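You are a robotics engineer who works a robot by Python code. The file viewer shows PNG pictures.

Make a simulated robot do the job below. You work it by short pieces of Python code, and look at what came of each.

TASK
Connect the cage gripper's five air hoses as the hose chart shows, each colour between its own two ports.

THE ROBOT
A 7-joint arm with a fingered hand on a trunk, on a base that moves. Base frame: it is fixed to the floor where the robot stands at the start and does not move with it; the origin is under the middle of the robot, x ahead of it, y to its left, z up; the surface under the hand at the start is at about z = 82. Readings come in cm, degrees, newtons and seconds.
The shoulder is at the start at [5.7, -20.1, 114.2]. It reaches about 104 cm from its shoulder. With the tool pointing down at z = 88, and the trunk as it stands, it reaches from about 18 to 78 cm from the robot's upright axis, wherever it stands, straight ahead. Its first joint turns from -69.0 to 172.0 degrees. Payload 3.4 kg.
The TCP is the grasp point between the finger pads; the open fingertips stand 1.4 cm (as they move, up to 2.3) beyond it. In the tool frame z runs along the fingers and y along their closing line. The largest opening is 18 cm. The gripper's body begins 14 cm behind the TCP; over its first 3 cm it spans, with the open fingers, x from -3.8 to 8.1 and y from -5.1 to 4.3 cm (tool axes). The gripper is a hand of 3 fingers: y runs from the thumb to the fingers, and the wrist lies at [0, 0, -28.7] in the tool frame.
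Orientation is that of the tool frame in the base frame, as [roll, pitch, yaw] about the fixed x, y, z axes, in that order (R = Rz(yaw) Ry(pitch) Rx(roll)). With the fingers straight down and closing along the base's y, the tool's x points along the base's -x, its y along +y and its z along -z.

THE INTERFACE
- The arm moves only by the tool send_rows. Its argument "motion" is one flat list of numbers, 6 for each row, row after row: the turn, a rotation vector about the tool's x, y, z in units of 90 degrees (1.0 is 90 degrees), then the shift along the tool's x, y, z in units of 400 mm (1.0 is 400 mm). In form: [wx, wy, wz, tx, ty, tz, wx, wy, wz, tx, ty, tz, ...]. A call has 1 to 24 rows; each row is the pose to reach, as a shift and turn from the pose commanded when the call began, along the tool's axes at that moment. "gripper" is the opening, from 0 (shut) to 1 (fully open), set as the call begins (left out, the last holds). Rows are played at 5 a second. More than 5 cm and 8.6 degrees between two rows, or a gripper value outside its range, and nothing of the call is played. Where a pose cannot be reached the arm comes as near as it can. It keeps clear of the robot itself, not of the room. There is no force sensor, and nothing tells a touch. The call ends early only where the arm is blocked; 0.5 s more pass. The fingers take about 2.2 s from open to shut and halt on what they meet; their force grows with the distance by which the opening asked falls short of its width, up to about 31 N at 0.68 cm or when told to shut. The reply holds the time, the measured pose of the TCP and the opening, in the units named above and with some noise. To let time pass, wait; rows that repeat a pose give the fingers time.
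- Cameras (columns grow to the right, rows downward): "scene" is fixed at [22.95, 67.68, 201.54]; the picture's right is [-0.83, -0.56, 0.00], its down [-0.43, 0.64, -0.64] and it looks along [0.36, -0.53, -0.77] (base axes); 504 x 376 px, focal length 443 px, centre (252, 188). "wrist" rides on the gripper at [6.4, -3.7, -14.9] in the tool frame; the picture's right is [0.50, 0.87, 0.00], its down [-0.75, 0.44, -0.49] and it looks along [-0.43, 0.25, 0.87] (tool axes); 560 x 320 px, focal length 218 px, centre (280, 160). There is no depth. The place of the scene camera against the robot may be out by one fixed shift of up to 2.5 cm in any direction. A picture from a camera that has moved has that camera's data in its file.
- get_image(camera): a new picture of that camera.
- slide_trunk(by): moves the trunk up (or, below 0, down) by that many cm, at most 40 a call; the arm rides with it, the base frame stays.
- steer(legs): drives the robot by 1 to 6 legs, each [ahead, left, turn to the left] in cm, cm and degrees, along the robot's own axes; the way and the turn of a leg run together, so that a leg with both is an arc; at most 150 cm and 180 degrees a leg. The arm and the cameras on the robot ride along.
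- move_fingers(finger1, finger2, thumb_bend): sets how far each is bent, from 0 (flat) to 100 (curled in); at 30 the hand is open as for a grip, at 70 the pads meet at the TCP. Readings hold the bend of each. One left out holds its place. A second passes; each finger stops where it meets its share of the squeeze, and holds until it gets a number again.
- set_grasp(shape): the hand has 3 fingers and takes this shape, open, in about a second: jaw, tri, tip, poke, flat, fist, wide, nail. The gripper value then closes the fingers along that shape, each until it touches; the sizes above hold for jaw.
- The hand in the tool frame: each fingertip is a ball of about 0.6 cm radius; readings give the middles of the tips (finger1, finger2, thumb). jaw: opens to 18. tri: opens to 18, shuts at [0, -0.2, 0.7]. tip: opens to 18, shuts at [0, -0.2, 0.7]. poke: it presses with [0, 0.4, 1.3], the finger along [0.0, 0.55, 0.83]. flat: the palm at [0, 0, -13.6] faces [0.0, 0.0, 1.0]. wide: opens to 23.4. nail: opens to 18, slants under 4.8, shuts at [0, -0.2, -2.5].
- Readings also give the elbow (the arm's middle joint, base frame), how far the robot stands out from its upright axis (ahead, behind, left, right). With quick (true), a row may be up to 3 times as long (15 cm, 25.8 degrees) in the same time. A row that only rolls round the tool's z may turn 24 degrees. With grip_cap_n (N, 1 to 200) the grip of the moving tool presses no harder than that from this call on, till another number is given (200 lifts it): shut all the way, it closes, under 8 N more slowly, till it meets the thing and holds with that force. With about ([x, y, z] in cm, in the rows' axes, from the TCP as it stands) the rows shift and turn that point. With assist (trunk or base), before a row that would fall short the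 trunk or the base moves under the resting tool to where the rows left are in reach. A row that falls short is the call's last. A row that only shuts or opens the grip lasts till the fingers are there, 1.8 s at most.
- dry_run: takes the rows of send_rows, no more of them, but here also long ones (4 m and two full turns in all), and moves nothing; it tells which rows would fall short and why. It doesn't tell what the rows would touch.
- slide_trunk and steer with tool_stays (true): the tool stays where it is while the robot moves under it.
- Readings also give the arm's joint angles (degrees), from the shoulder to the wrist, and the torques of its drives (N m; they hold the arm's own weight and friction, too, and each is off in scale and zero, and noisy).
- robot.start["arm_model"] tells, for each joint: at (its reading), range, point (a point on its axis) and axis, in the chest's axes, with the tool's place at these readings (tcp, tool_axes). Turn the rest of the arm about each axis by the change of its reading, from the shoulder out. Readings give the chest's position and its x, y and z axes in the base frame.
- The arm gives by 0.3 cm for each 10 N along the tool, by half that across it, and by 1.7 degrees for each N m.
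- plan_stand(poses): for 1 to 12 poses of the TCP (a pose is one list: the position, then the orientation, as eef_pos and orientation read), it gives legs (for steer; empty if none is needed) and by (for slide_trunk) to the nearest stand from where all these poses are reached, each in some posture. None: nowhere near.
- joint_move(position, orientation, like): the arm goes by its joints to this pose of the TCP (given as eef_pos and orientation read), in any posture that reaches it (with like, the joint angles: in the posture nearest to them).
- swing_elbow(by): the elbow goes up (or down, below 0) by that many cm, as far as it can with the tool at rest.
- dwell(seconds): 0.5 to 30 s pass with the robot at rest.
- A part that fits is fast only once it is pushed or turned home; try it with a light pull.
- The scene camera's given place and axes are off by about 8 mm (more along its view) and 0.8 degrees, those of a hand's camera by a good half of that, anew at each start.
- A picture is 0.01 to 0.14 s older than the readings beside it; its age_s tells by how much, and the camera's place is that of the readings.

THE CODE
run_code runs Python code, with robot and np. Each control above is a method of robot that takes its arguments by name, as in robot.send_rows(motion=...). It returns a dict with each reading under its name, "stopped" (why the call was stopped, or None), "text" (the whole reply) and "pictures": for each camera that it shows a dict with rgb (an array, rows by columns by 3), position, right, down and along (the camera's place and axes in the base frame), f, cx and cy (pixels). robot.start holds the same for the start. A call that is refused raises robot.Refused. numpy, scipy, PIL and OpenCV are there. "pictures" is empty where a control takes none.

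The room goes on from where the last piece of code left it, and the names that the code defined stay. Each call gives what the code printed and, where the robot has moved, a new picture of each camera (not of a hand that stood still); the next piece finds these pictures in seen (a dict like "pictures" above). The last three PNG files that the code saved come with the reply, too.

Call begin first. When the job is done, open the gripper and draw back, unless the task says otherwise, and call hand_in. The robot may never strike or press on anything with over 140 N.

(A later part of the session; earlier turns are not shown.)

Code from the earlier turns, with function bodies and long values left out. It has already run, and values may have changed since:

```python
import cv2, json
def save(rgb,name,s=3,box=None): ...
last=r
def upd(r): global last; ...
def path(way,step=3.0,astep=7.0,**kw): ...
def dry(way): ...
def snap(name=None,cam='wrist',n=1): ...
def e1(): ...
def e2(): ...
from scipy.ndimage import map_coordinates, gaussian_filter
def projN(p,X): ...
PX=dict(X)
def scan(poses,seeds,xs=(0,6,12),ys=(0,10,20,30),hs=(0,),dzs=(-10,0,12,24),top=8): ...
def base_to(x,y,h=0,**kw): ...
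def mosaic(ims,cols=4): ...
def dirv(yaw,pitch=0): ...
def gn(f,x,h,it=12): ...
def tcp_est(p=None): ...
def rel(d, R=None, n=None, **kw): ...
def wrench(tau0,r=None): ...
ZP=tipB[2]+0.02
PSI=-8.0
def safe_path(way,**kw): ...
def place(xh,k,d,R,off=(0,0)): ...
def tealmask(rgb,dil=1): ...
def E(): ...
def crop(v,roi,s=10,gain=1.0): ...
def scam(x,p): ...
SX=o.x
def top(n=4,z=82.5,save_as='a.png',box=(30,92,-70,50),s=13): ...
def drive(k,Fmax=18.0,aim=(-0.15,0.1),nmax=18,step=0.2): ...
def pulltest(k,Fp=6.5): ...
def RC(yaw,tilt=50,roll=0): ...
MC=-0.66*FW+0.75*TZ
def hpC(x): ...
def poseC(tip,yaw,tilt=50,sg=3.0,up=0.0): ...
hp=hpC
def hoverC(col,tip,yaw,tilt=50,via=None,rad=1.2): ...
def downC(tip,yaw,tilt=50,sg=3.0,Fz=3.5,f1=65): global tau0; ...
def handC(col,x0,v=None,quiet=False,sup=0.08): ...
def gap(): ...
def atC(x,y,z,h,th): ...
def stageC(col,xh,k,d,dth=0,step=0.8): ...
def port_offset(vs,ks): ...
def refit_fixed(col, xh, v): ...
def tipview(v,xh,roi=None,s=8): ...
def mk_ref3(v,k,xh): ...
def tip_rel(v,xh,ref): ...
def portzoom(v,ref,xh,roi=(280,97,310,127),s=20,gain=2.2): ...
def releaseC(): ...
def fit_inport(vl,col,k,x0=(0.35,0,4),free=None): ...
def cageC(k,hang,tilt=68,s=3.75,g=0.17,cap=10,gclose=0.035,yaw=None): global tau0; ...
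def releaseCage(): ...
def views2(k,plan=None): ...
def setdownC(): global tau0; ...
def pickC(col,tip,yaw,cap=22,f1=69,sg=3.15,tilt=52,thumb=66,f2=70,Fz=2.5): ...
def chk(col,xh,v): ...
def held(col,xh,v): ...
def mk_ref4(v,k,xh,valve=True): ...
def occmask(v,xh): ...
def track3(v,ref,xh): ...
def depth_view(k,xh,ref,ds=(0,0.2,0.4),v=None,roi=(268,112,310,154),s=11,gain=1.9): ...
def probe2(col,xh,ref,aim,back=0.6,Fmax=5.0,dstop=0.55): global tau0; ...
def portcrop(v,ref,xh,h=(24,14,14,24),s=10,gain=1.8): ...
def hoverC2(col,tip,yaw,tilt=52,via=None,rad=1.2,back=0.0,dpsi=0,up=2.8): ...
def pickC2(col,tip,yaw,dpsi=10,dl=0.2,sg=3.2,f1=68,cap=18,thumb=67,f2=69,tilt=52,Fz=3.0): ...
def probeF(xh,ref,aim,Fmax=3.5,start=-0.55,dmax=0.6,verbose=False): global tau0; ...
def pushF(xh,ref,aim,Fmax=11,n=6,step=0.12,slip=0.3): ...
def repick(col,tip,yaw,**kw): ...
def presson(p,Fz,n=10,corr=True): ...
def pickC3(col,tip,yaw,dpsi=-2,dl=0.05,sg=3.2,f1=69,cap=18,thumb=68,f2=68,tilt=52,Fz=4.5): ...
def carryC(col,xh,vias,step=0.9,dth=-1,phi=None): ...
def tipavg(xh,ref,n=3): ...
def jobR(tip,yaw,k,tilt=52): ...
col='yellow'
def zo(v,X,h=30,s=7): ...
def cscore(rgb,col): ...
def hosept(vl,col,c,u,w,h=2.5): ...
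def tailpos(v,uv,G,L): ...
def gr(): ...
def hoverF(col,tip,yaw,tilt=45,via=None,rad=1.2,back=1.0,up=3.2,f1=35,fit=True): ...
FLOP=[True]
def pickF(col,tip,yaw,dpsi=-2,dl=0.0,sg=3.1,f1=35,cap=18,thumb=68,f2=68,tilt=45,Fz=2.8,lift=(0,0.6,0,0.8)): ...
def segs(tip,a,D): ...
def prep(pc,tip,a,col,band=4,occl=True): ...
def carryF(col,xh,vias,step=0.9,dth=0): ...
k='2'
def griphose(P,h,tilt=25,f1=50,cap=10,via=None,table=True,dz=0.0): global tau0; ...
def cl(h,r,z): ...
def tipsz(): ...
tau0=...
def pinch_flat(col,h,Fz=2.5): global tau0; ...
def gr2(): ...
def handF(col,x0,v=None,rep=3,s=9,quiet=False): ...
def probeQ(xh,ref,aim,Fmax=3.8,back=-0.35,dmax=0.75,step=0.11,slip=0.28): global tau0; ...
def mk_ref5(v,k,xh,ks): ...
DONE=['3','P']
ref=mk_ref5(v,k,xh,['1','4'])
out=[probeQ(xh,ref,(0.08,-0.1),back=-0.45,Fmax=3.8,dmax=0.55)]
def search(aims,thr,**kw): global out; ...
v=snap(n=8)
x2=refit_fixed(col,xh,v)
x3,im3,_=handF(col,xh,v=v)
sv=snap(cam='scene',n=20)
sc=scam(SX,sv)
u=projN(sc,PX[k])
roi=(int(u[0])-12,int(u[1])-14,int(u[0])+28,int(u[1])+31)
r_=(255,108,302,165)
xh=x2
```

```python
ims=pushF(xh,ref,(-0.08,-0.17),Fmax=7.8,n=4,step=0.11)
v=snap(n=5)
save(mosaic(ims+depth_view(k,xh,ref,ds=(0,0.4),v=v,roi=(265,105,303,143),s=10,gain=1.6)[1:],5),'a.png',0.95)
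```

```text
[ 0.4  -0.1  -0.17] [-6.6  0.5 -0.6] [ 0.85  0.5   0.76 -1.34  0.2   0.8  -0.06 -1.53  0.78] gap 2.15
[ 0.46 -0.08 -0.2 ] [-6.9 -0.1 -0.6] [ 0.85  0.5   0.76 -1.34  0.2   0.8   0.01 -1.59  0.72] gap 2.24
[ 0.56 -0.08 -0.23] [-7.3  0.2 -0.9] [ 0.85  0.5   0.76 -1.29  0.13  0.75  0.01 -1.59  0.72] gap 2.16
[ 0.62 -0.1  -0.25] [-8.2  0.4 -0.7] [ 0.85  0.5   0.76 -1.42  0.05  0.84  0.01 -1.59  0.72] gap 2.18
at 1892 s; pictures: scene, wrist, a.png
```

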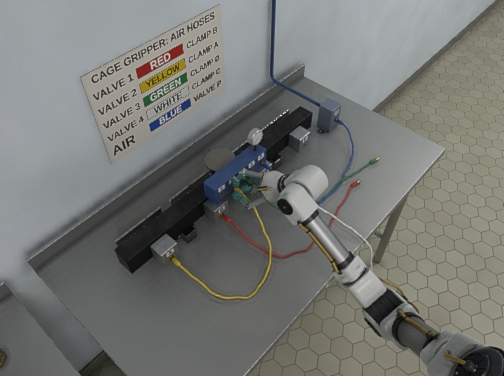

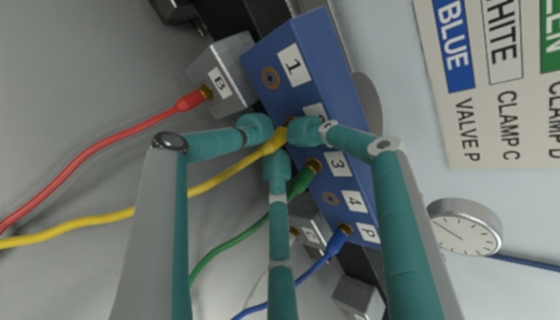

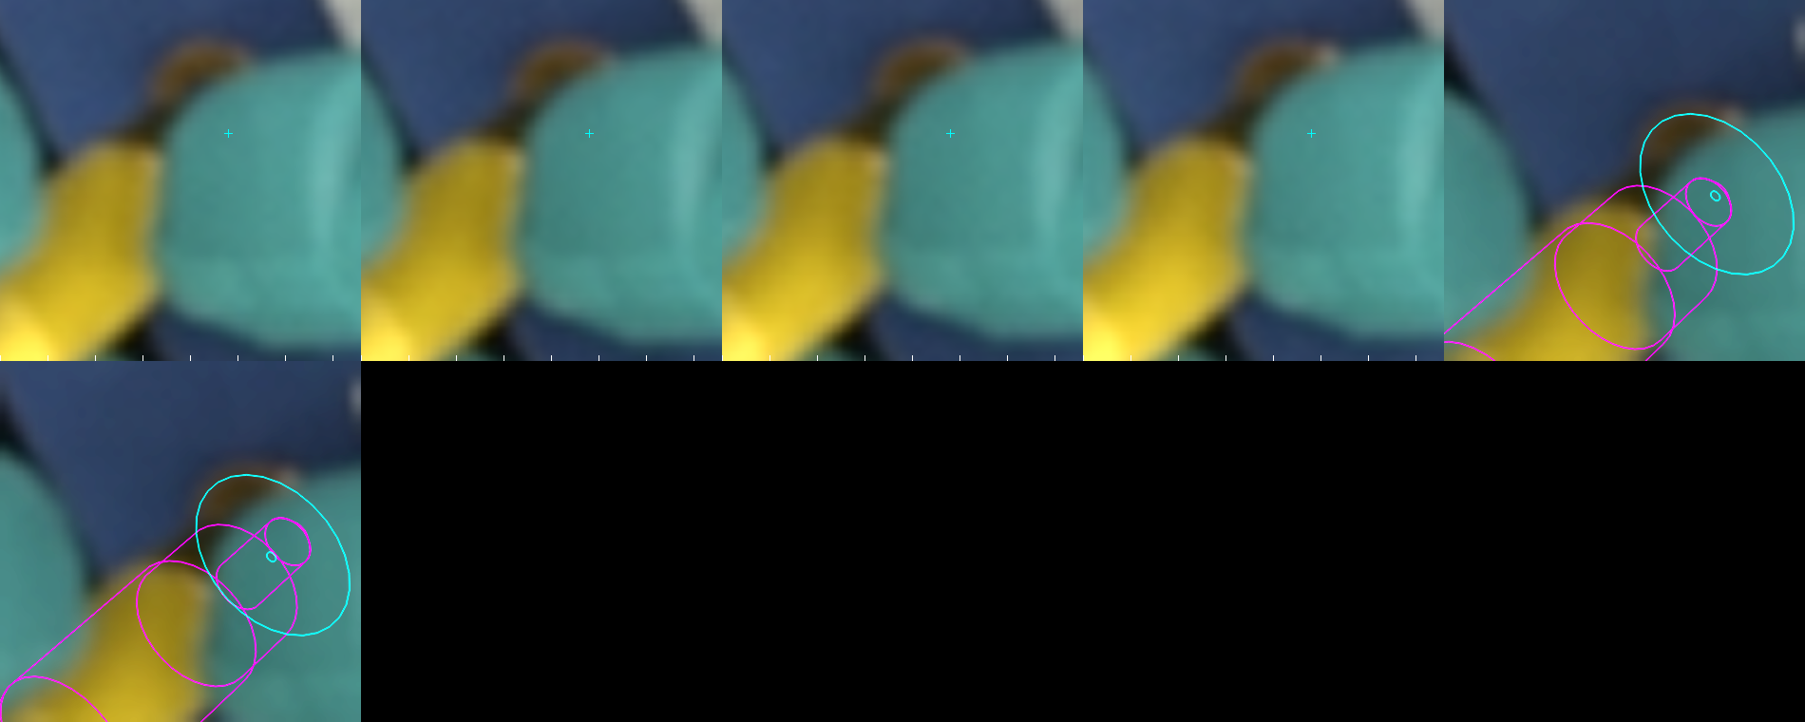

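```python
def inhand_shift(va,vb,box=(276,120,288,140)):
    # shift of the plug's front part between two pictures, px, by its colour
    x0,y0,x1,y1=box;out=[]
    for v in (va,vb):
        S=np.clip(cscore(v['rgb'],col),0,None) if col!='white' else v['rgb'].mean(-1)/255
        out.append(cv2.GaussianBlur(S.astype(np.float32),(0,0),0.7))
    yy,xx=np.mgrid[y0:y1,x0:x1].astype(float);ok=~tealmask(va['rgb'],1)[y0:y1,x0:x1]&~tealmask(vb['rgb'],1)[y0:y1,x0:x1]
    f=lambda d:(map_coordinates(out[1],[yy+d[1],xx+d[0]],order=1)-out[0][y0:y1,x0:x1])[ok]
    d,r=gn(f,np.zeros(2),[.2,.2]);return d
def wiggle(xh,ref,back,amp=0.25):
    rel(-back*e1(),step=0.15);d0,_=tipavg(xh,ref,3);va=snap(n=6);F=E()@wrench(tau0);print('unloaded',d0,F.round(1),last['fingertips'][1])
    ims=[portcrop(va,ref,xh)];vs=[va]
    for s in (1,-2,1):
        rel(s*amp*e2(),step=0.15);d,_=tipavg(xh,ref,3);vb=snap(n=6);ims.append(portcrop(vb,ref,xh));vs.append(vb)
        print('hand moved',(d-d0).round(2),'plug shift in hand px',inhand_shift(va,vb).round(2),'F',(E()@wrench(tau0)).round(1),last['fingertips'][1])
    save(mosaic(ims,4),'a.png',1.1)
wiggle(xh,ref,0.55,0.22)
```

```text
unloaded [ 0.42 -0.16 -0.19] [ 5.1 -0.4 -1. ] [-1.27, 0.25, 0.84]
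hand moved [-0.04  0.18  0.  ] plug shift in hand px [0.07 1.39] F [ 5.1 -2.5 -0.8] [-1.27, 0.25, 0.84]
hand moved [-0.03 -0.13  0.02] plug shift in hand px [ 0.12 -1.  ] F [ 0.5  1.1 -1.1] [-1.28, 0.4, 0.73]
hand moved [-0.02  0.05  0.05] plug shift in hand px [0.05 0.62] F [-1.5 -1.9 -0.5] [-1.26, 0.22, 0.78]
at 1897 s; pictures: scene, wrist, a.png
```

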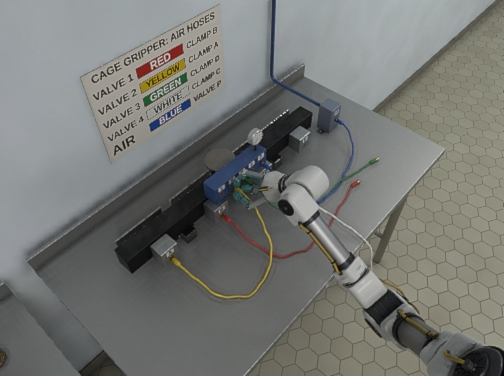

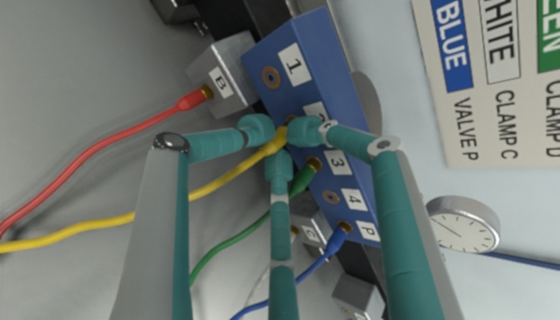

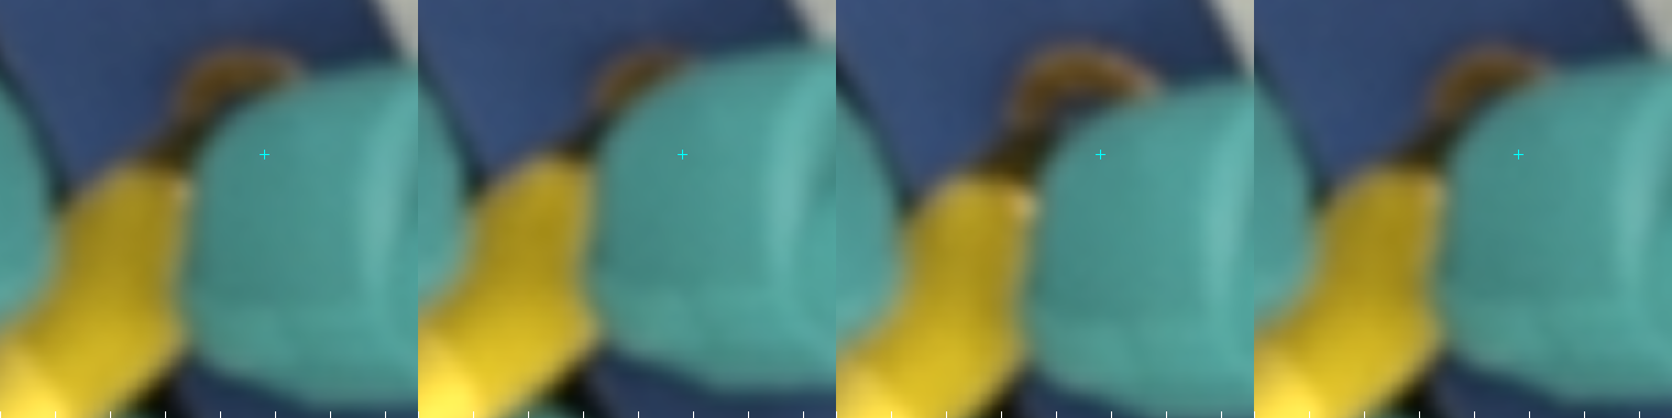

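```python
ims=pushF(xh,ref,(-0.1,-0.17),Fmax=7.0,n=6,step=0.14)
rel(-0.15*e1());releaseC()
upd(robot.send_rows(motion=[0]*6,gripper=0.24))
hv=views2(k);FLOP[0]=True;hang,ims=fit_inport(hv,col,k,free=['1','4']);FLOP[0]=False;print(hang)
save(mosaic(ims,2),'a.png',1.1)
```

```text
[ 0.47 -0.1  -0.16] [-4.1 -0.3 -0.8] [ 0.85  0.5   0.76 -1.26  0.22  0.78  0.   -1.52  0.78] gap 2.15
[ 0.48 -0.1  -0.18] [-4.2 -0.4 -0.7] [ 0.85  0.5   0.76 -1.26  0.22  0.78  0.   -1.52  0.78] gap 2.15
[ 0.51 -0.1  -0.21] [-5.8 -1.3 -0.8] [ 0.85  0.5   0.76 -1.39  0.13  0.79  0.   -1.52  0.78] gap 2.16
[ 0.59 -0.08 -0.18] [-6.6 -0.3 -1.4] [ 0.85  0.5   0.76 -1.39  0.13  0.79 -0.04 -1.65  0.79] gap 2.23
[ 0.7  -0.09 -0.19] [-9.7 -1.  -0.8] [ 0.85  0.5   0.76 -1.46 -0.04  0.73 -0.04 -1.65  0.79] gap 2.15
 [75.02, -1.87, 96.48] [69.0, 63.0, 63.0] [[0.85, 0.5, 0.76], [-1.99, 1.0, 0.74], [0.0, -2.18, 0.72]] 1.28 F [ 2.07 -1.19 -0.86]
depth -0.06 yaw -2.0 pitch 3.2 port offset [ 0.09 -0.12  0.07]
[77.44 -1.91 95.51 -9.98  3.22]
at 1906 s; pictures: scene, wrist, a.png
```

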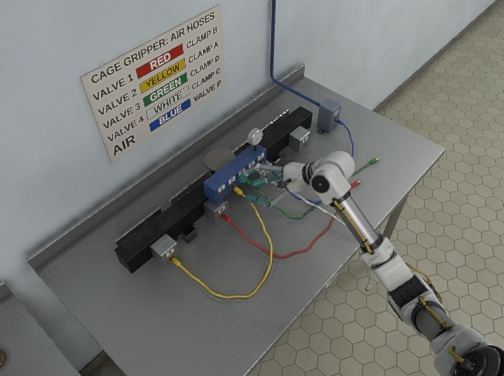

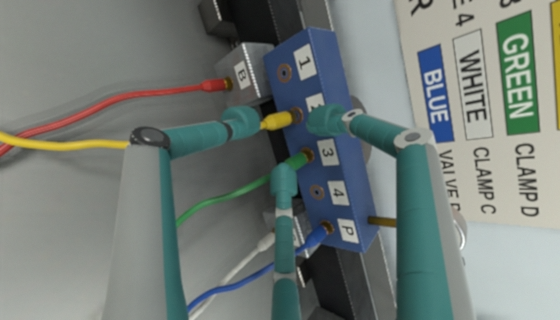

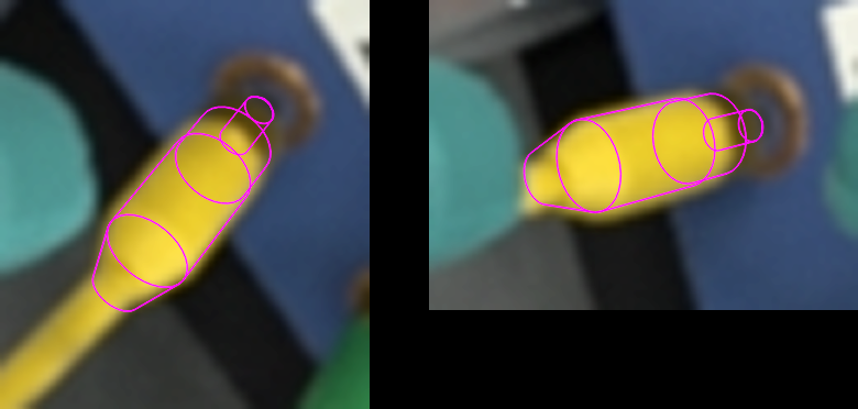

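```python
hang,ims=fit_inport(hv,col,k,x0=(0.45,-1,5),free=['1','4']);print(hang)
save(mosaic(ims,2),'a.png',1.1)
```

```text
depth -0.07 yaw -1.5 pitch 3.8 port offset [ 0.09 -0.12  0.07]
[77.42 -1.91 95.51 -9.47  3.83]
at 1906 s; pictures: a.png
```

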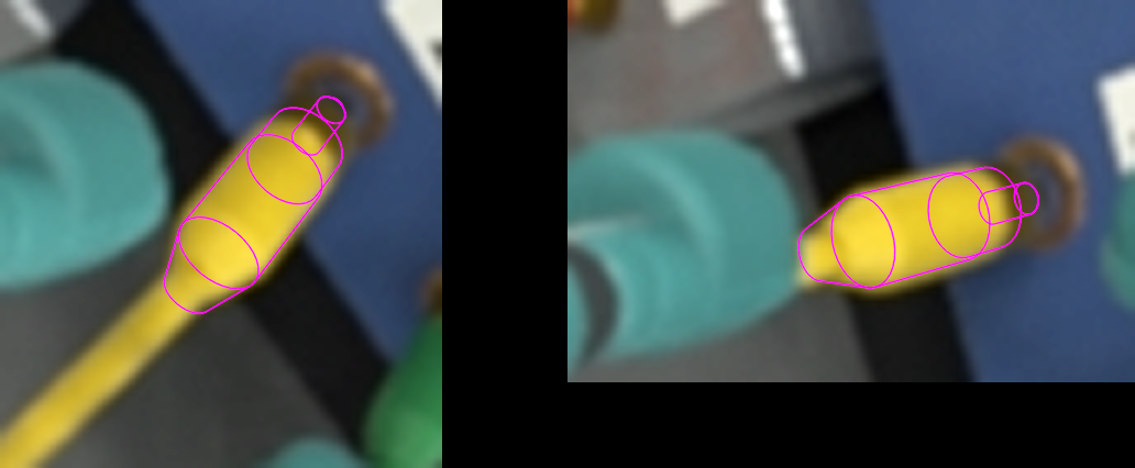

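```python
hang[:3]+=dirv(hang[3],hang[4])*0.48
ims=cageC(k,hang)
save(mosaic(ims,3),'a.png',1.0)
```

```text
[ 0.04 -0.09  0.05]
 [73.7, -1.56, 95.66] [69.0, 68.0, 66.0] [[0.75, 0.52, 0.57], [-1.0, 0.6, 0.62], [0.09, -1.12, 0.57]] 1.62 F [ 2.32 -1.38 -0.65]
at 1916 s; pictures: scene, wrist, a.png
```

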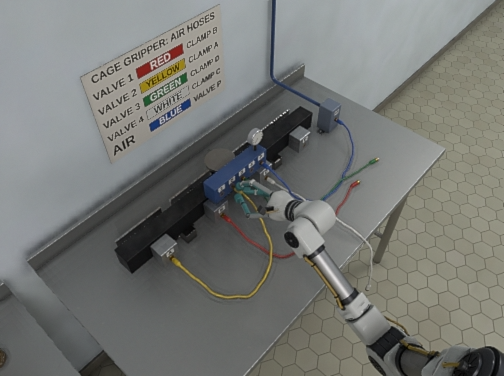

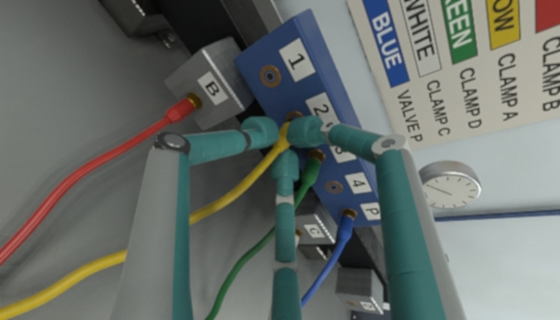

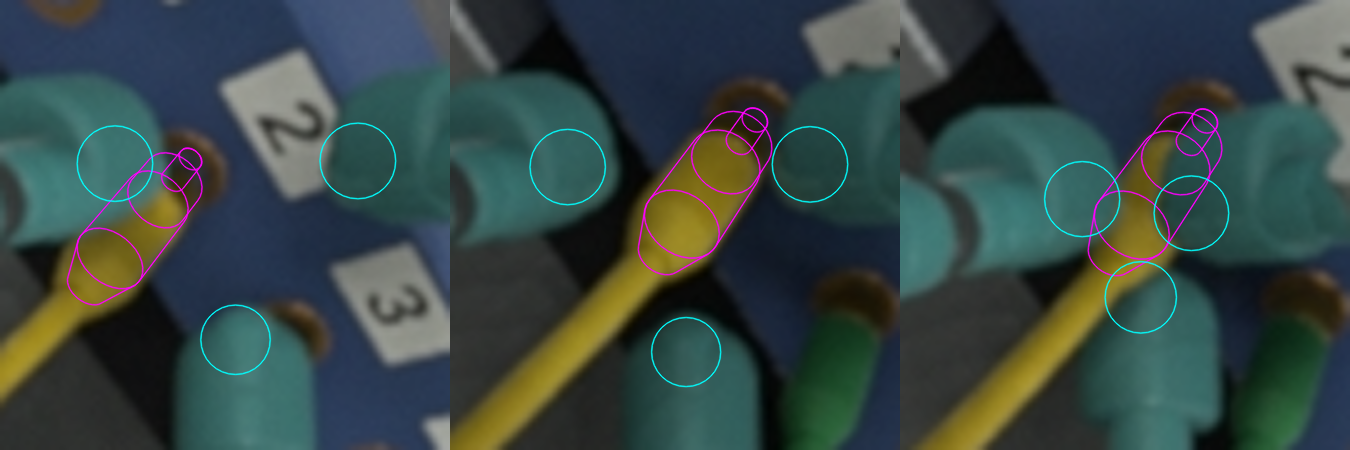

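```python
ims=drive(k,aim=(-0.15,0.15))
save(mosaic(ims,6),'a.png',1.0)
```

```text
centre [-3.29 -0.21 -0.22] r 1.06 F [ 2.5 -1.  -0.7] [ 0.75  0.52  0.57 -1.    0.6   0.62  0.09 -1.12  0.57]
centre [-3.41 -0.06 -0.12] r 1.08 F [-0.1 -0.  -1.6] [ 0.71  0.46  0.5  -1.    0.6   0.62 -0.02 -1.22  0.61]
centre [-3.32 -0.16  0.2 ] r 1.03 F [-3.9  0.  -1.4] [ 0.76  0.38  0.51 -1.    0.6   0.62  0.05 -1.08  0.61]
centre [-3.25 -0.19  0.12] r 1.01 F [-8.3  0.3 -0.8] [ 0.61  0.42  0.49 -1.    0.6   0.62  0.05 -1.08  0.61]
centre [-3.13 -0.28  0.03] r 1.01 F [-10.7   0.8  -0.8] [ 0.61  0.42  0.49 -1.    0.6   0.62  0.05 -1.08  0.61]
centre [-3.19 -0.31  0.18] r 1.04 F [-11.8  -0.1  -0.9] [ 0.61  0.42  0.49 -1.1   0.6   0.69  0.05 -1.08  0.61]
centre [-2.71 -0.17  0.14] r 1.04 F [-10.3  -0.9  -1. ] [ 0.61  0.42  0.49 -1.1   0.6   0.69  0.05 -1.08  0.61]
centre [-2.66 -0.1   0.19] r 1.08 F [-12.    0.6  -1.6] [ 0.67  0.38  0.38 -1.1   0.6   0.69  0.01 -1.16  0.55]
centre [-2.68 -0.06  0.16] r 1.05 F [-17.2   0.5  -0.2] [ 0.67  0.38  0.38 -1.12  0.5   0.57  0.04 -1.14  0.46]
centre [-2.52 -0.02  0.14] r 1.02 F [-17.9   1.2  -1. ] [ 0.59  0.3   0.42 -1.06  0.49  0.43  0.03 -1.18  0.62]
centre [-2.33 -0.08  0.02] r 1.08 F [-17.8   2.7   0.1] [ 0.47  0.39  0.38 -1.1   0.64  0.54  0.03 -1.18  0.62]
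centre [-1.82 -0.03 -0.05] r 1.09 F [-12.6   1.6  -1.9] [ 0.49  0.19  0.41 -0.92  0.66  0.55  0.02 -1.3   0.53]
at 1923 s; pictures: scene, wrist, a.png
```

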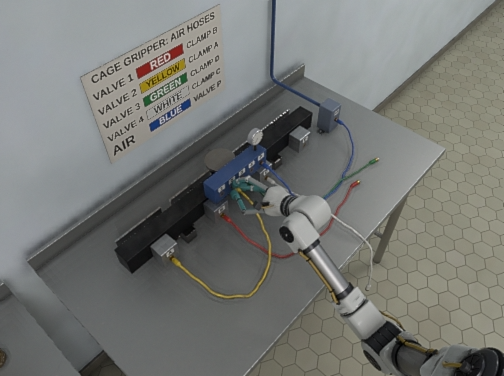

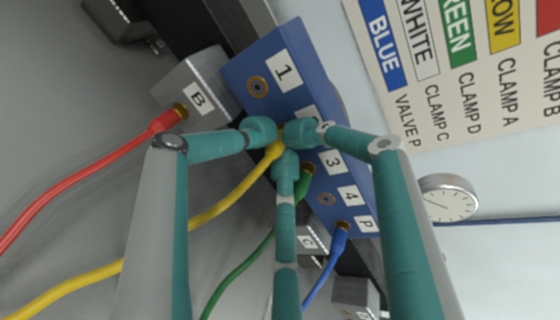

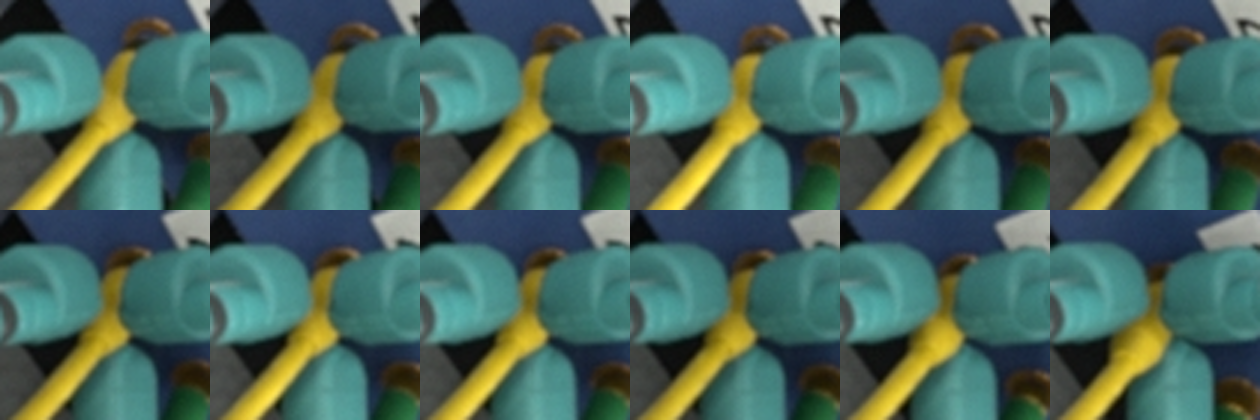

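```python
pulltest(k,Fp=6);releaseCage()
hv=views2(k);hang,ims=fit_inport(hv,col,k,(0.8,0,2),free=['1','4']);print(hang)
DONE.append('2')
save(mosaic(ims+[crop(hv[1],(255,95,335,185),5,1.5)],3),'b.png',1.0)
safe_path([(PX[k]+E().T@np.array([-14,18,14]),RC(PSI,50))],step=2.5)
top()
```

```text
pull [-2.25 -0.07  0.06] F [ 5.   1.2 -0.7]
pull [-2.13 -0.05  0.01] F [ 9.4 -0.1 -0.1]
depth 0.78 yaw 3.2 pitch 6.1 port offset [-0.03 -0.1  -0.03]
[78.15 -1.95 95.49 -4.76  6.09]
at 1936 s; pictures: scene, wrist, b.png, a.png
```

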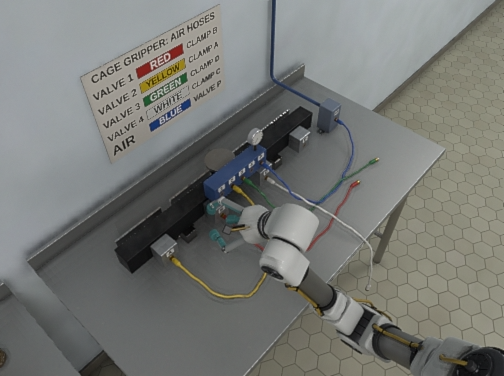

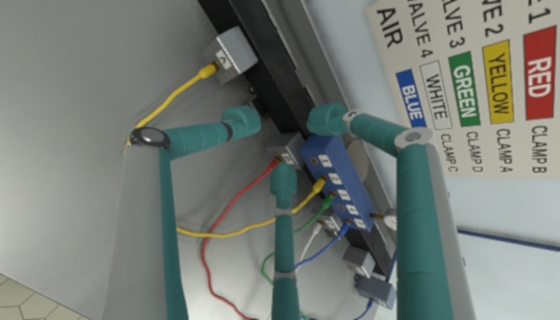

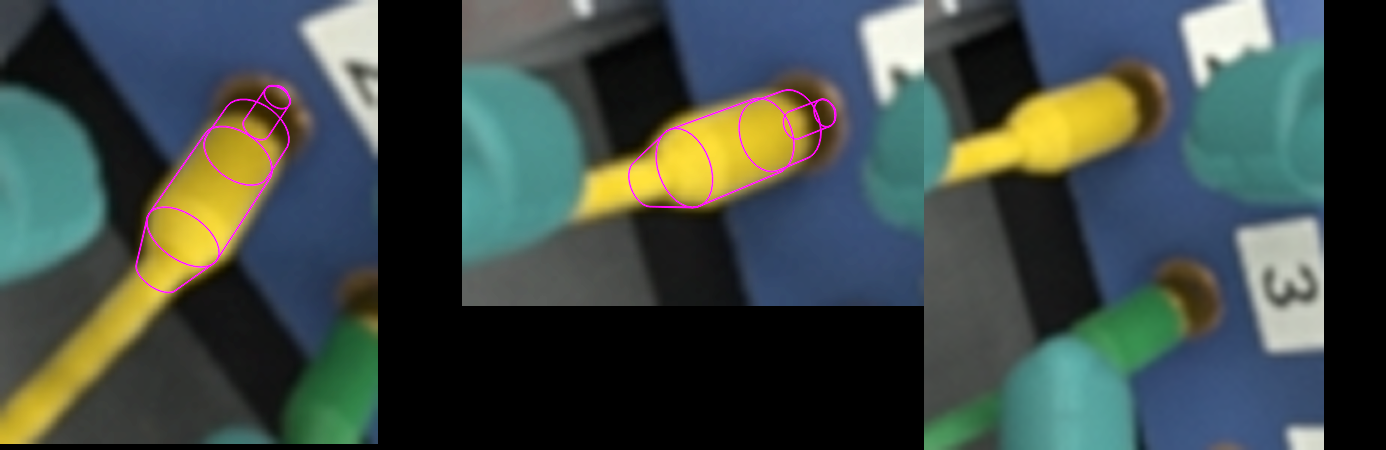

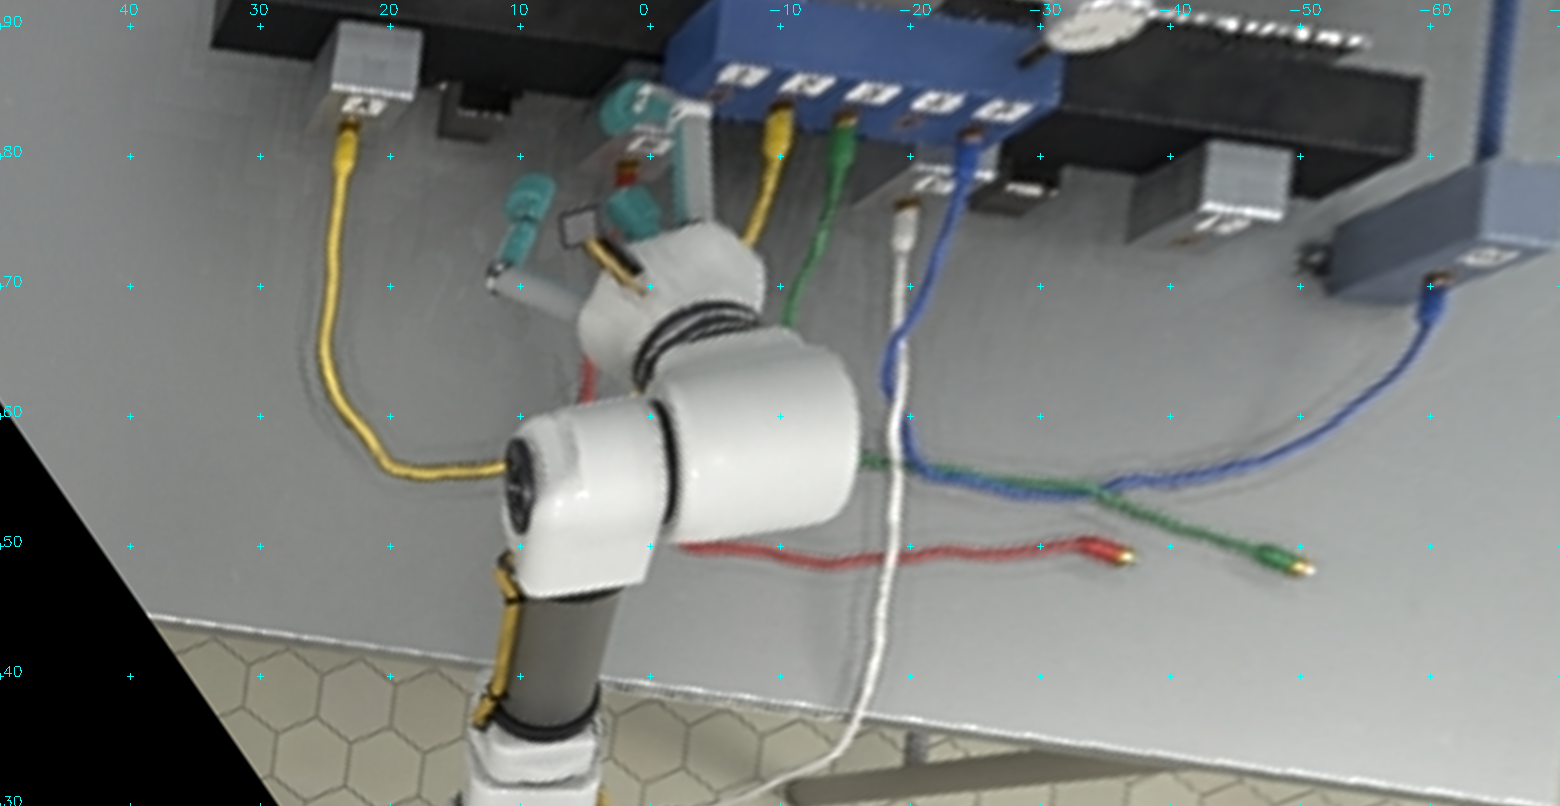

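```python
col='green';k='D'
tip=np.array([48.1,-51.3,ZP]);yaw=-105
def jobR(tip,yaw,k,tilt=52):
    p,R=poseC(tip,yaw,tilt)
    mid=(np.array(tip)+PX[k]-8*e1())/2;mid[2]=PX[k][2]-2
    return [(p+[0,0,8],R),(p,R),(p+[0,0,5],R),(mid,RC((yaw+PSI)/2,tilt)),(PX[k]-10*e1()+[0,0,1],RC(PSI-5,52)),(PX[k]-2*e1()+[0,0,1],RC(PSI,52)),(PX[k]-4*e1(),RC(PSI,68))]
job=jobR(tip,yaw,k)
res=scan(job,[[38,12,34,57,-52,-58,115]],xs=(-8,-3,2),ys=(0,10,20,30),dzs=(-8,0,8),top=10)
print(last['stands out'],last['joint angles'])
```

```text
27 (-3, 30, 0, 0) [ 50.23  13.99  48.26  37.56 -78.77 -66.14 140.41] [ 21.65  24.61  29.66  76.3   44.52 -45.68  24.3 ] [ 29.09  -1.69 103.62] [14.5  -7.57 95.01]
27 (-8, 30, 0, -8) [ 60.61  17.55  42.85  28.59 -79.32 -71.44 140.89] [ 37.39  20.37  35.25  72.96  32.27 -55.97  21.44] [ 27.19  -3.73 101.78] [17.95 -5.21 91.1 ]
26 (-3, 30, 0, -8) [ 54.5   11.28  50.31  47.69 -80.13 -69.7  129.29] [ 26.59  23.13  33.43  83.94  37.38 -57.08  28.37] [31.04  0.   97.47] [17.2  -6.83 87.99]
25 (2, 30, 0, 8) [ 41.63  12.65  50.94  39.59 -77.56 -60.59 144.16] [ 10.16  27.69  25.83  75.03  57.26 -34.79  20.11] [ 30.44  -0.93 107.27] [ 12.95  -9.23 101.67]
24 (2, 30, 0, 0) [ 44.93   9.06  53.01  52.87 -76.75 -64.7  130.84] [ 11.44  26.55  30.15  85.58  47.78 -45.15  29.37] [ 32.3    1.34 100.28] [13.61 -8.76 93.56]
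24 (2, 30, 0, -8) [ 50.19   7.44  53.79  61.08 -77.82 -68.4  120.57] [ 14.96  27.17  32.55  93.09  42.73 -55.4   35.43] [34.71  2.39 94.71] [15.48 -9.22 86.38]
21 (-8, 20, 0, 0) [ 50.87   5.77  42.87  39.28 -80.39 -73.47 145.87] [ 19.46  23.3   12.6   81.03  29.63 -36.72  47.95] [ 25.47  -6.09 103.24] [  8.85 -15.97  93.88]
20 (-3, 20, 0, 8) [ 41.69   4.46  43.72  42.81 -78.   -68.76 149.24] [  9.49  25.63   9.34  80.03  33.69 -25.19  49.25] [ 26.46  -5.28 106.57] [  7.98 -17.23 100.58]
20 (-8, 20, 0, -8) [ 54.48   3.12  44.31  49.11 -82.02 -77.04 135.35] [ 22.64  23.44  15.26  88.94  26.86 -48.03  50.45] [27.   -4.38 97.01] [ 10.55 -16.18  86.77]
20 (-3, 20, 0, 0) [ 44.     1.33  44.45  55.47 -77.52 -73.19 137.12] [ 10.34  25.14  14.12  90.6   30.01 -37.39  52.31] [27.68 -3.21 99.46] [  8.43 -17.17  92.66]
[69.2, 28.6, 25.5, 39.3] [34.1, 18.8, -8.8, 124.0, 9.3, -104.9, 81.5]
at 1936 s; pictures: none, as the robot has not moved
```

```python
base_to(-3,28);print(last['robot x, y, heading'],last['eef_pos'],last['stopped'])
via=[(np.array([56,-24,104.]),RC(-50,52)),(np.array([50,-43,97.]),RC(-100,52))]
tip,yaw=hoverF(col,tip,yaw,tilt=52,via=via,f1=60,rad=1.5,back=1.0,up=2.8);print(last['joint angles'])
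```

```text
[-2.73, 28.35, -0.2] [63.08, -4.07, 109.22] None
plug [  47.79  -50.48   82.69 -113.38    0.37] score 0.32 from guess [-0.31  0.82 -0.  ]
[37.7, 26.1, 3.7, 53.5, -33.9, -89.6, 145.3]
at 1951 s; pictures: scene, wrist, b.png
```

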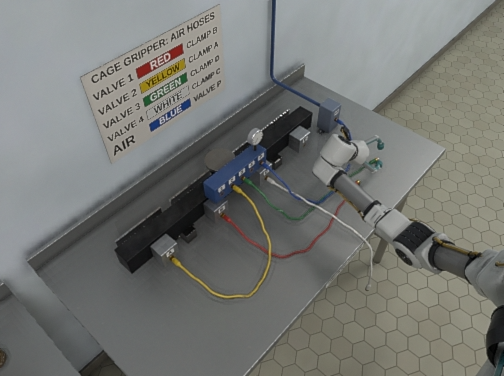

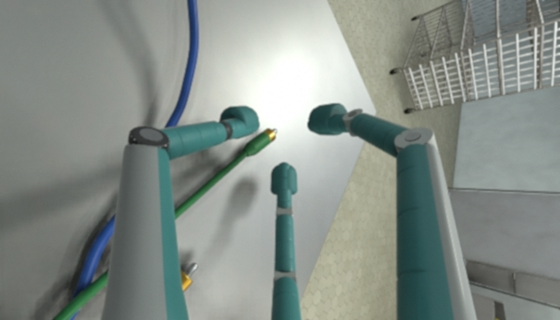

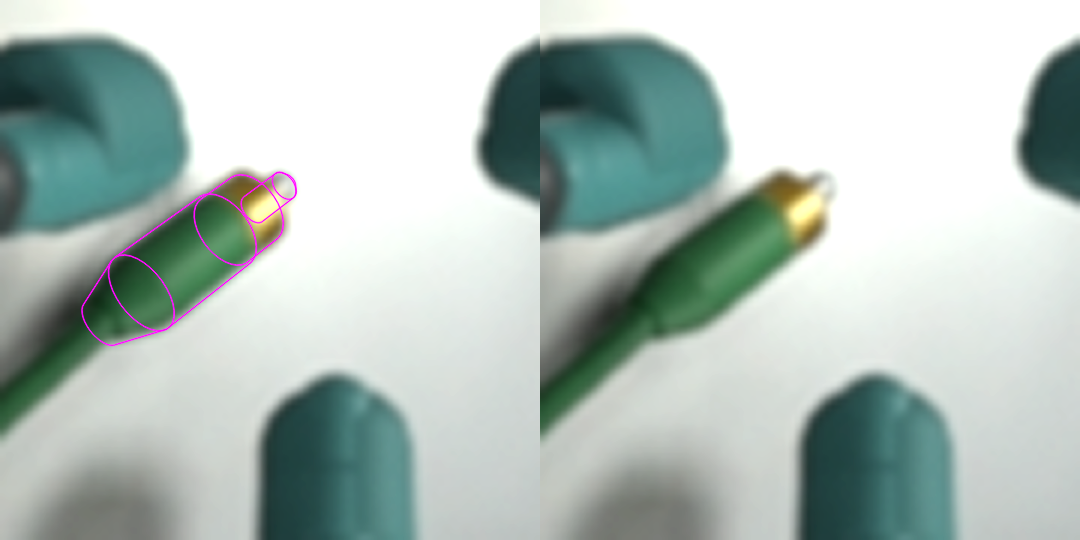

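```python
print(dry([poseC(tip,yaw+3,52,3.1)]))
xh=pickC2(col,tip,yaw,dpsi=-3,dl=0.0,f1=69,sg=3.05,f2=68,thumb=68,Fz=3.0)
xh,im,v=handF(col,xh)
```

```text
every row is in reach
fingertips at the last pose, as now bent (base frame): [[48.2, -49.6, 85.5], [46.8, -46.4, 82.2], [51.5, -47.9, 82.1]]
tips z [84.12 82.66 82.57] F [-0.4  1.8  4.1] off (fwd,left) [-0.03  0.05] [[0.84, 0.49, 0.76], [-1.52, 0.88, 0.75], [-0.04, -1.78, 0.86]]
 [49.14, -47.68, 83.76] [70.0, 68.0, 66.0] [[0.67, 0.51, 0.69], [-1.09, 0.42, 0.68], [0.02, -1.5, 0.74]] 0.57 F [-0.73 -0.31  3.11]
 [49.2, -47.66, 84.14] [70.0, 68.0, 66.0] [[0.67, 0.51, 0.69], [-1.08, 0.34, 0.65], [-0.02, -1.6, 0.68]] 0.63 F [ 0.97  0.65 -0.47]
 [49.13, -47.63, 85.08] [70.0, 68.0, 66.0] [[0.67, 0.51, 0.69], [-1.08, 0.34, 0.65], [-0.02, -1.6, 0.68]] 0.63 F [ 0.89  0.6  -0.36]
hand [ 0.19  0.01  2.91  0.3  53.29 -2.49] (mid 0.27 -0.04) res 0.063 | world tip [ 48.28 -50.54  83.89] yaw -109.8 pitch -1.4
gap 2.21 [0.005, 0.004]
hand [ 0.22 -0.01  2.94 -1.83 62.66 -5.65] (mid 0.27 -0.07) res 0.067 | world tip [ 48.22 -50.49  83.4 ] yaw -111.9 pitch -10.8
at 1965 s; pictures: scene, wrist, a.png
```

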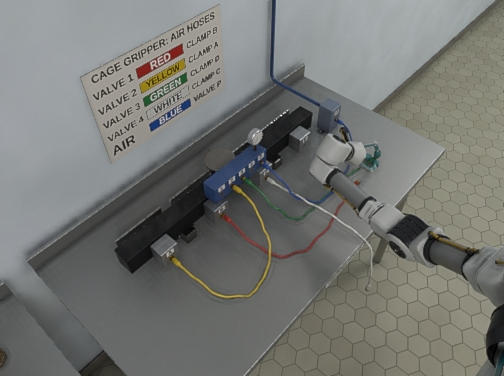

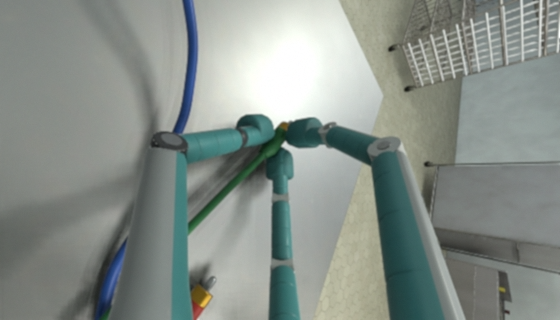

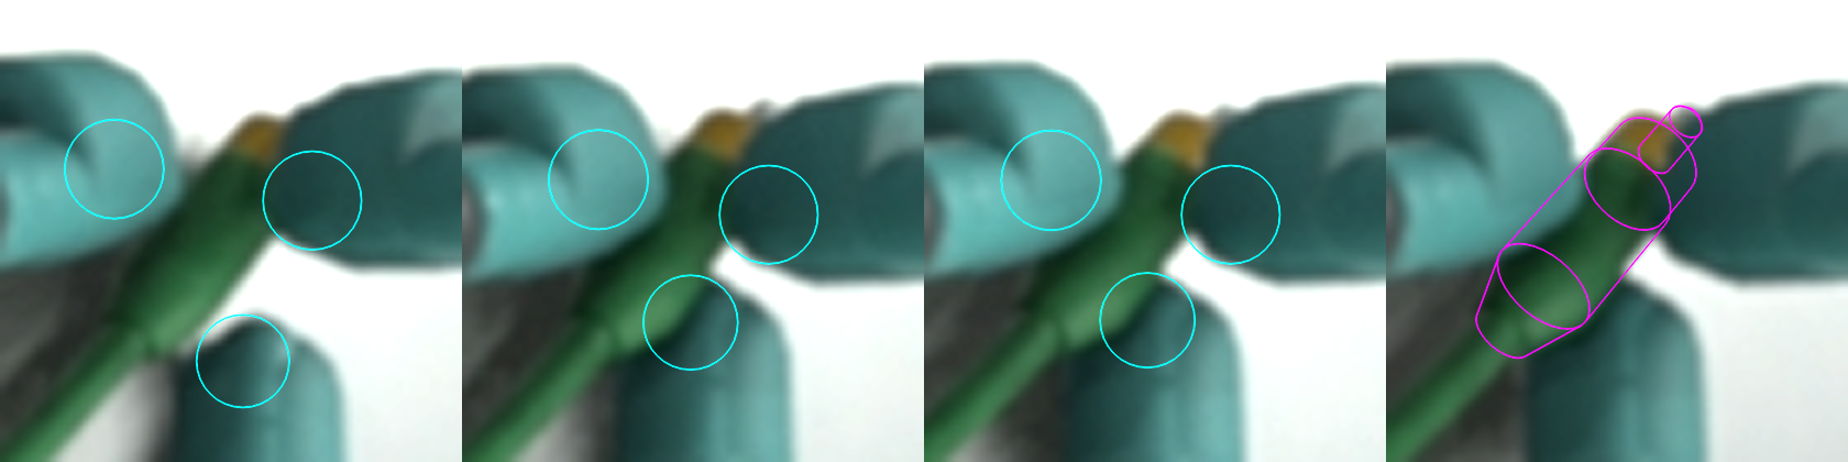

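```python
def carryG(col,xh,vias,step=0.9,dth=0):
    # in-hand pitch kept fixed
    ims=[]
    def W(xh,via):
        x,y,z,h=via;R=RC(h-xh[3],xh[4]+dth);return (np.array([x,y,z],float)-R@MC,R)
    t=dry([W(xh,v) for v in vias])
    if not t.startswith('every'): print(t);raise RuntimeError('reach')
    for via in vias:
        path([W(xh,via)],step=step,astep=3.0);v=snap(n=4)
        if col=='white': x2=xh;x3=xh;h=1
        else:
            x3,_,_=handF(col,xh,rep=2,v=v,quiet=True);x2=refit_fixed(col,np.r_[xh[:5],x3[5]],v);h=held(col,x2,v)
        ims.append(tipview(v,x2,(255,105,305,165),s=6))
        print(via,np.array(last['fingertips'])[1:].ravel(),'gap %.2f'%gap(),x2,'free phi %.1f'%x3[4],'held %.2f'%h)
        if gap()<1.98 or h<0.3: save(mosaic(ims,5),'a.png',1);raise RuntimeError('lost')
        xh=x2
    save(mosaic(ims,5),'a.png',1)
    return xh
xh=np.array([0.19,0.0,2.91,0.3,52.5,-2.5])
xh=carryG(col,xh,[(51,-47.5,86.5,-100),(56,-45.5,88,-75),(61,-41.5,88,-45),(63.5,-37.5,87.6,-20),(64.8,-36,87.4,-8)])
```

```text
(51, -47.5, 86.5, -100) [-1.16  0.28  0.62 -0.02 -1.6   0.68] gap 2.20 [  0.16  -0.     2.96  -0.39  52.5  -10.64] free phi 61.7 held 0.71
(56, -45.5, 88, -75) [-1.16  0.28  0.62 -0.02 -1.6   0.68] gap 2.20 [  0.15  -0.     3.    -1.03  52.5  -13.25] free phi 56.6 held 0.79
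(61, -41.5, 88, -45) [-1.16  0.28  0.62 -0.02 -1.6   0.68] gap 2.20 [  0.18  -0.     2.98  -1.72  52.5  -10.23] free phi 53.6 held 0.77
(63.5, -37.5, 87.6, -20) [-1.2   0.23  0.71 -0.02 -1.6   0.68] gap 2.18 [ 0.22 -0.    2.97 -3.66 52.5  -9.15] free phi 51.6 held 0.80
(64.8, -36, 87.4, -8) [-1.2   0.23  0.71 -0.02 -1.6   0.68] gap 2.18 [  0.23  -0.     2.95  -4.02  52.5  -12.11] free phi 48.6 held 0.75
at 1975 s; pictures: scene, wrist, a.png
```

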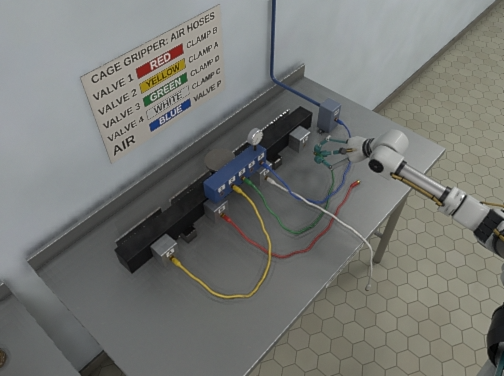

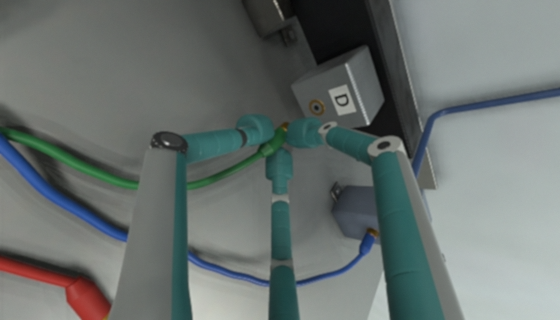

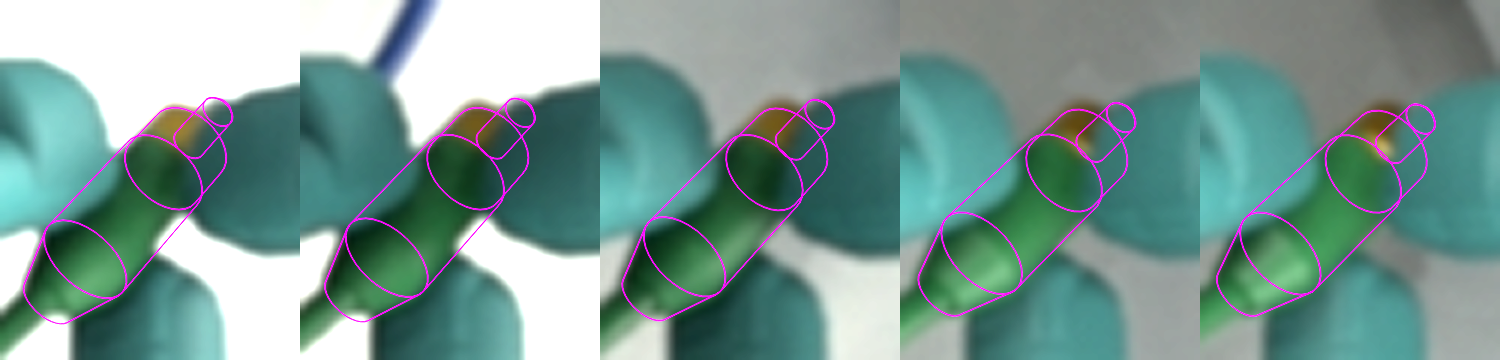

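```python
xh[3]=-3.3
R=RC(PSI-xh[3],xh[4]-1);p,R=place(xh,k,3.0,R);safe_path([(p,R)],step=0.7,astep=3)
v=snap(n=8);chk(col,xh,v)
ref=mk_ref4(v,k,xh,valve=False);print(tip_rel(v,xh,ref))
search([(0.0,-0.12)],0.27,Fmax=5.2,slip=0.35)
```

```text
port offset [ 0.03 -0.02  0.05] px 0.00 ['D']
(array([-3.01,  0.2 , -0.32]), array([ 1.  ,  0.  , -0.02]), np.float64(0.0))
aim [ 0.   -0.12] end [ 0.   -0.21] D4 0.07 | -0.49:-0.0 -0.28:-1.3 -0.19:2.7 -0.03:3.0 0.01:3.5 0.08:4.0 0.18:7.7 | [ 0.62  0.55 -1.41 -0.04 -0.02 -1.6 ]
at 1986 s; pictures: scene, wrist, a.png
```

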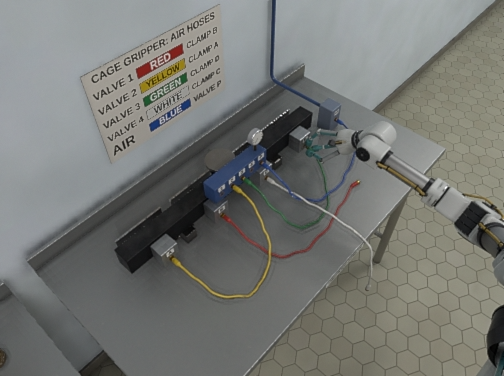

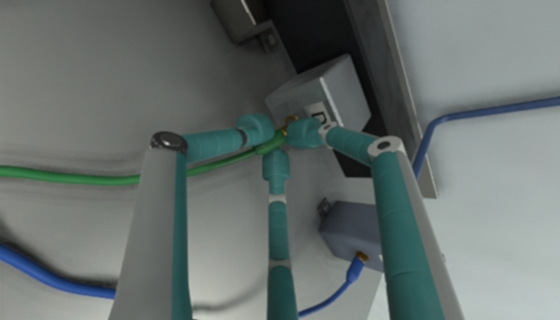

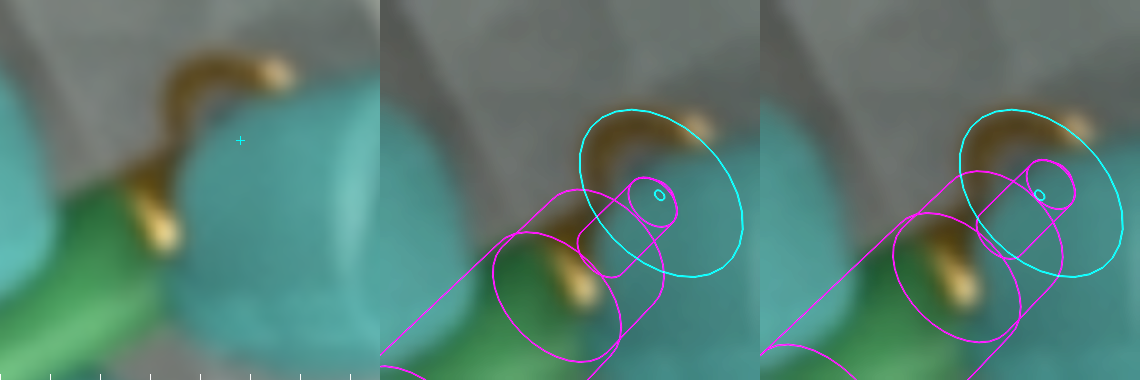

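```python
rel(-1.5*e1(),step=0.35);v=snap(n=8);x3,im3,_=handF(col,np.r_[xh[:3],-10,52.5,0],v=v);x2=refit_fixed(col,np.r_[x3[0],-0.1,x3[2:4],52.5,x3[5]],v)
print(x2,last['fingertips'],gap())
r_=(255,108,302,165)
save(mosaic([crop(v,r_,11,1.6),tipview(v,x2,r_,s=11),tipview(v,x3,r_,s=11)],3),'a.png',1.0)
```

```text
hand [ 0.29 -0.13  2.82 -1.22  9.04 -6.58] (mid 0.37 -0.14) res 0.064 | world tip [ 69.57 -36.73  89.21] yaw -6.7 pitch 42.6
[  0.32  -0.1    2.8  -13.45  52.5   -7.28] [[0.62, 0.55, 0.62], [-1.26, 0.01, 0.7], [-0.02, -1.6, 0.68]] 2.032264746532794
at 1987 s; pictures: scene, wrist, a.png
```

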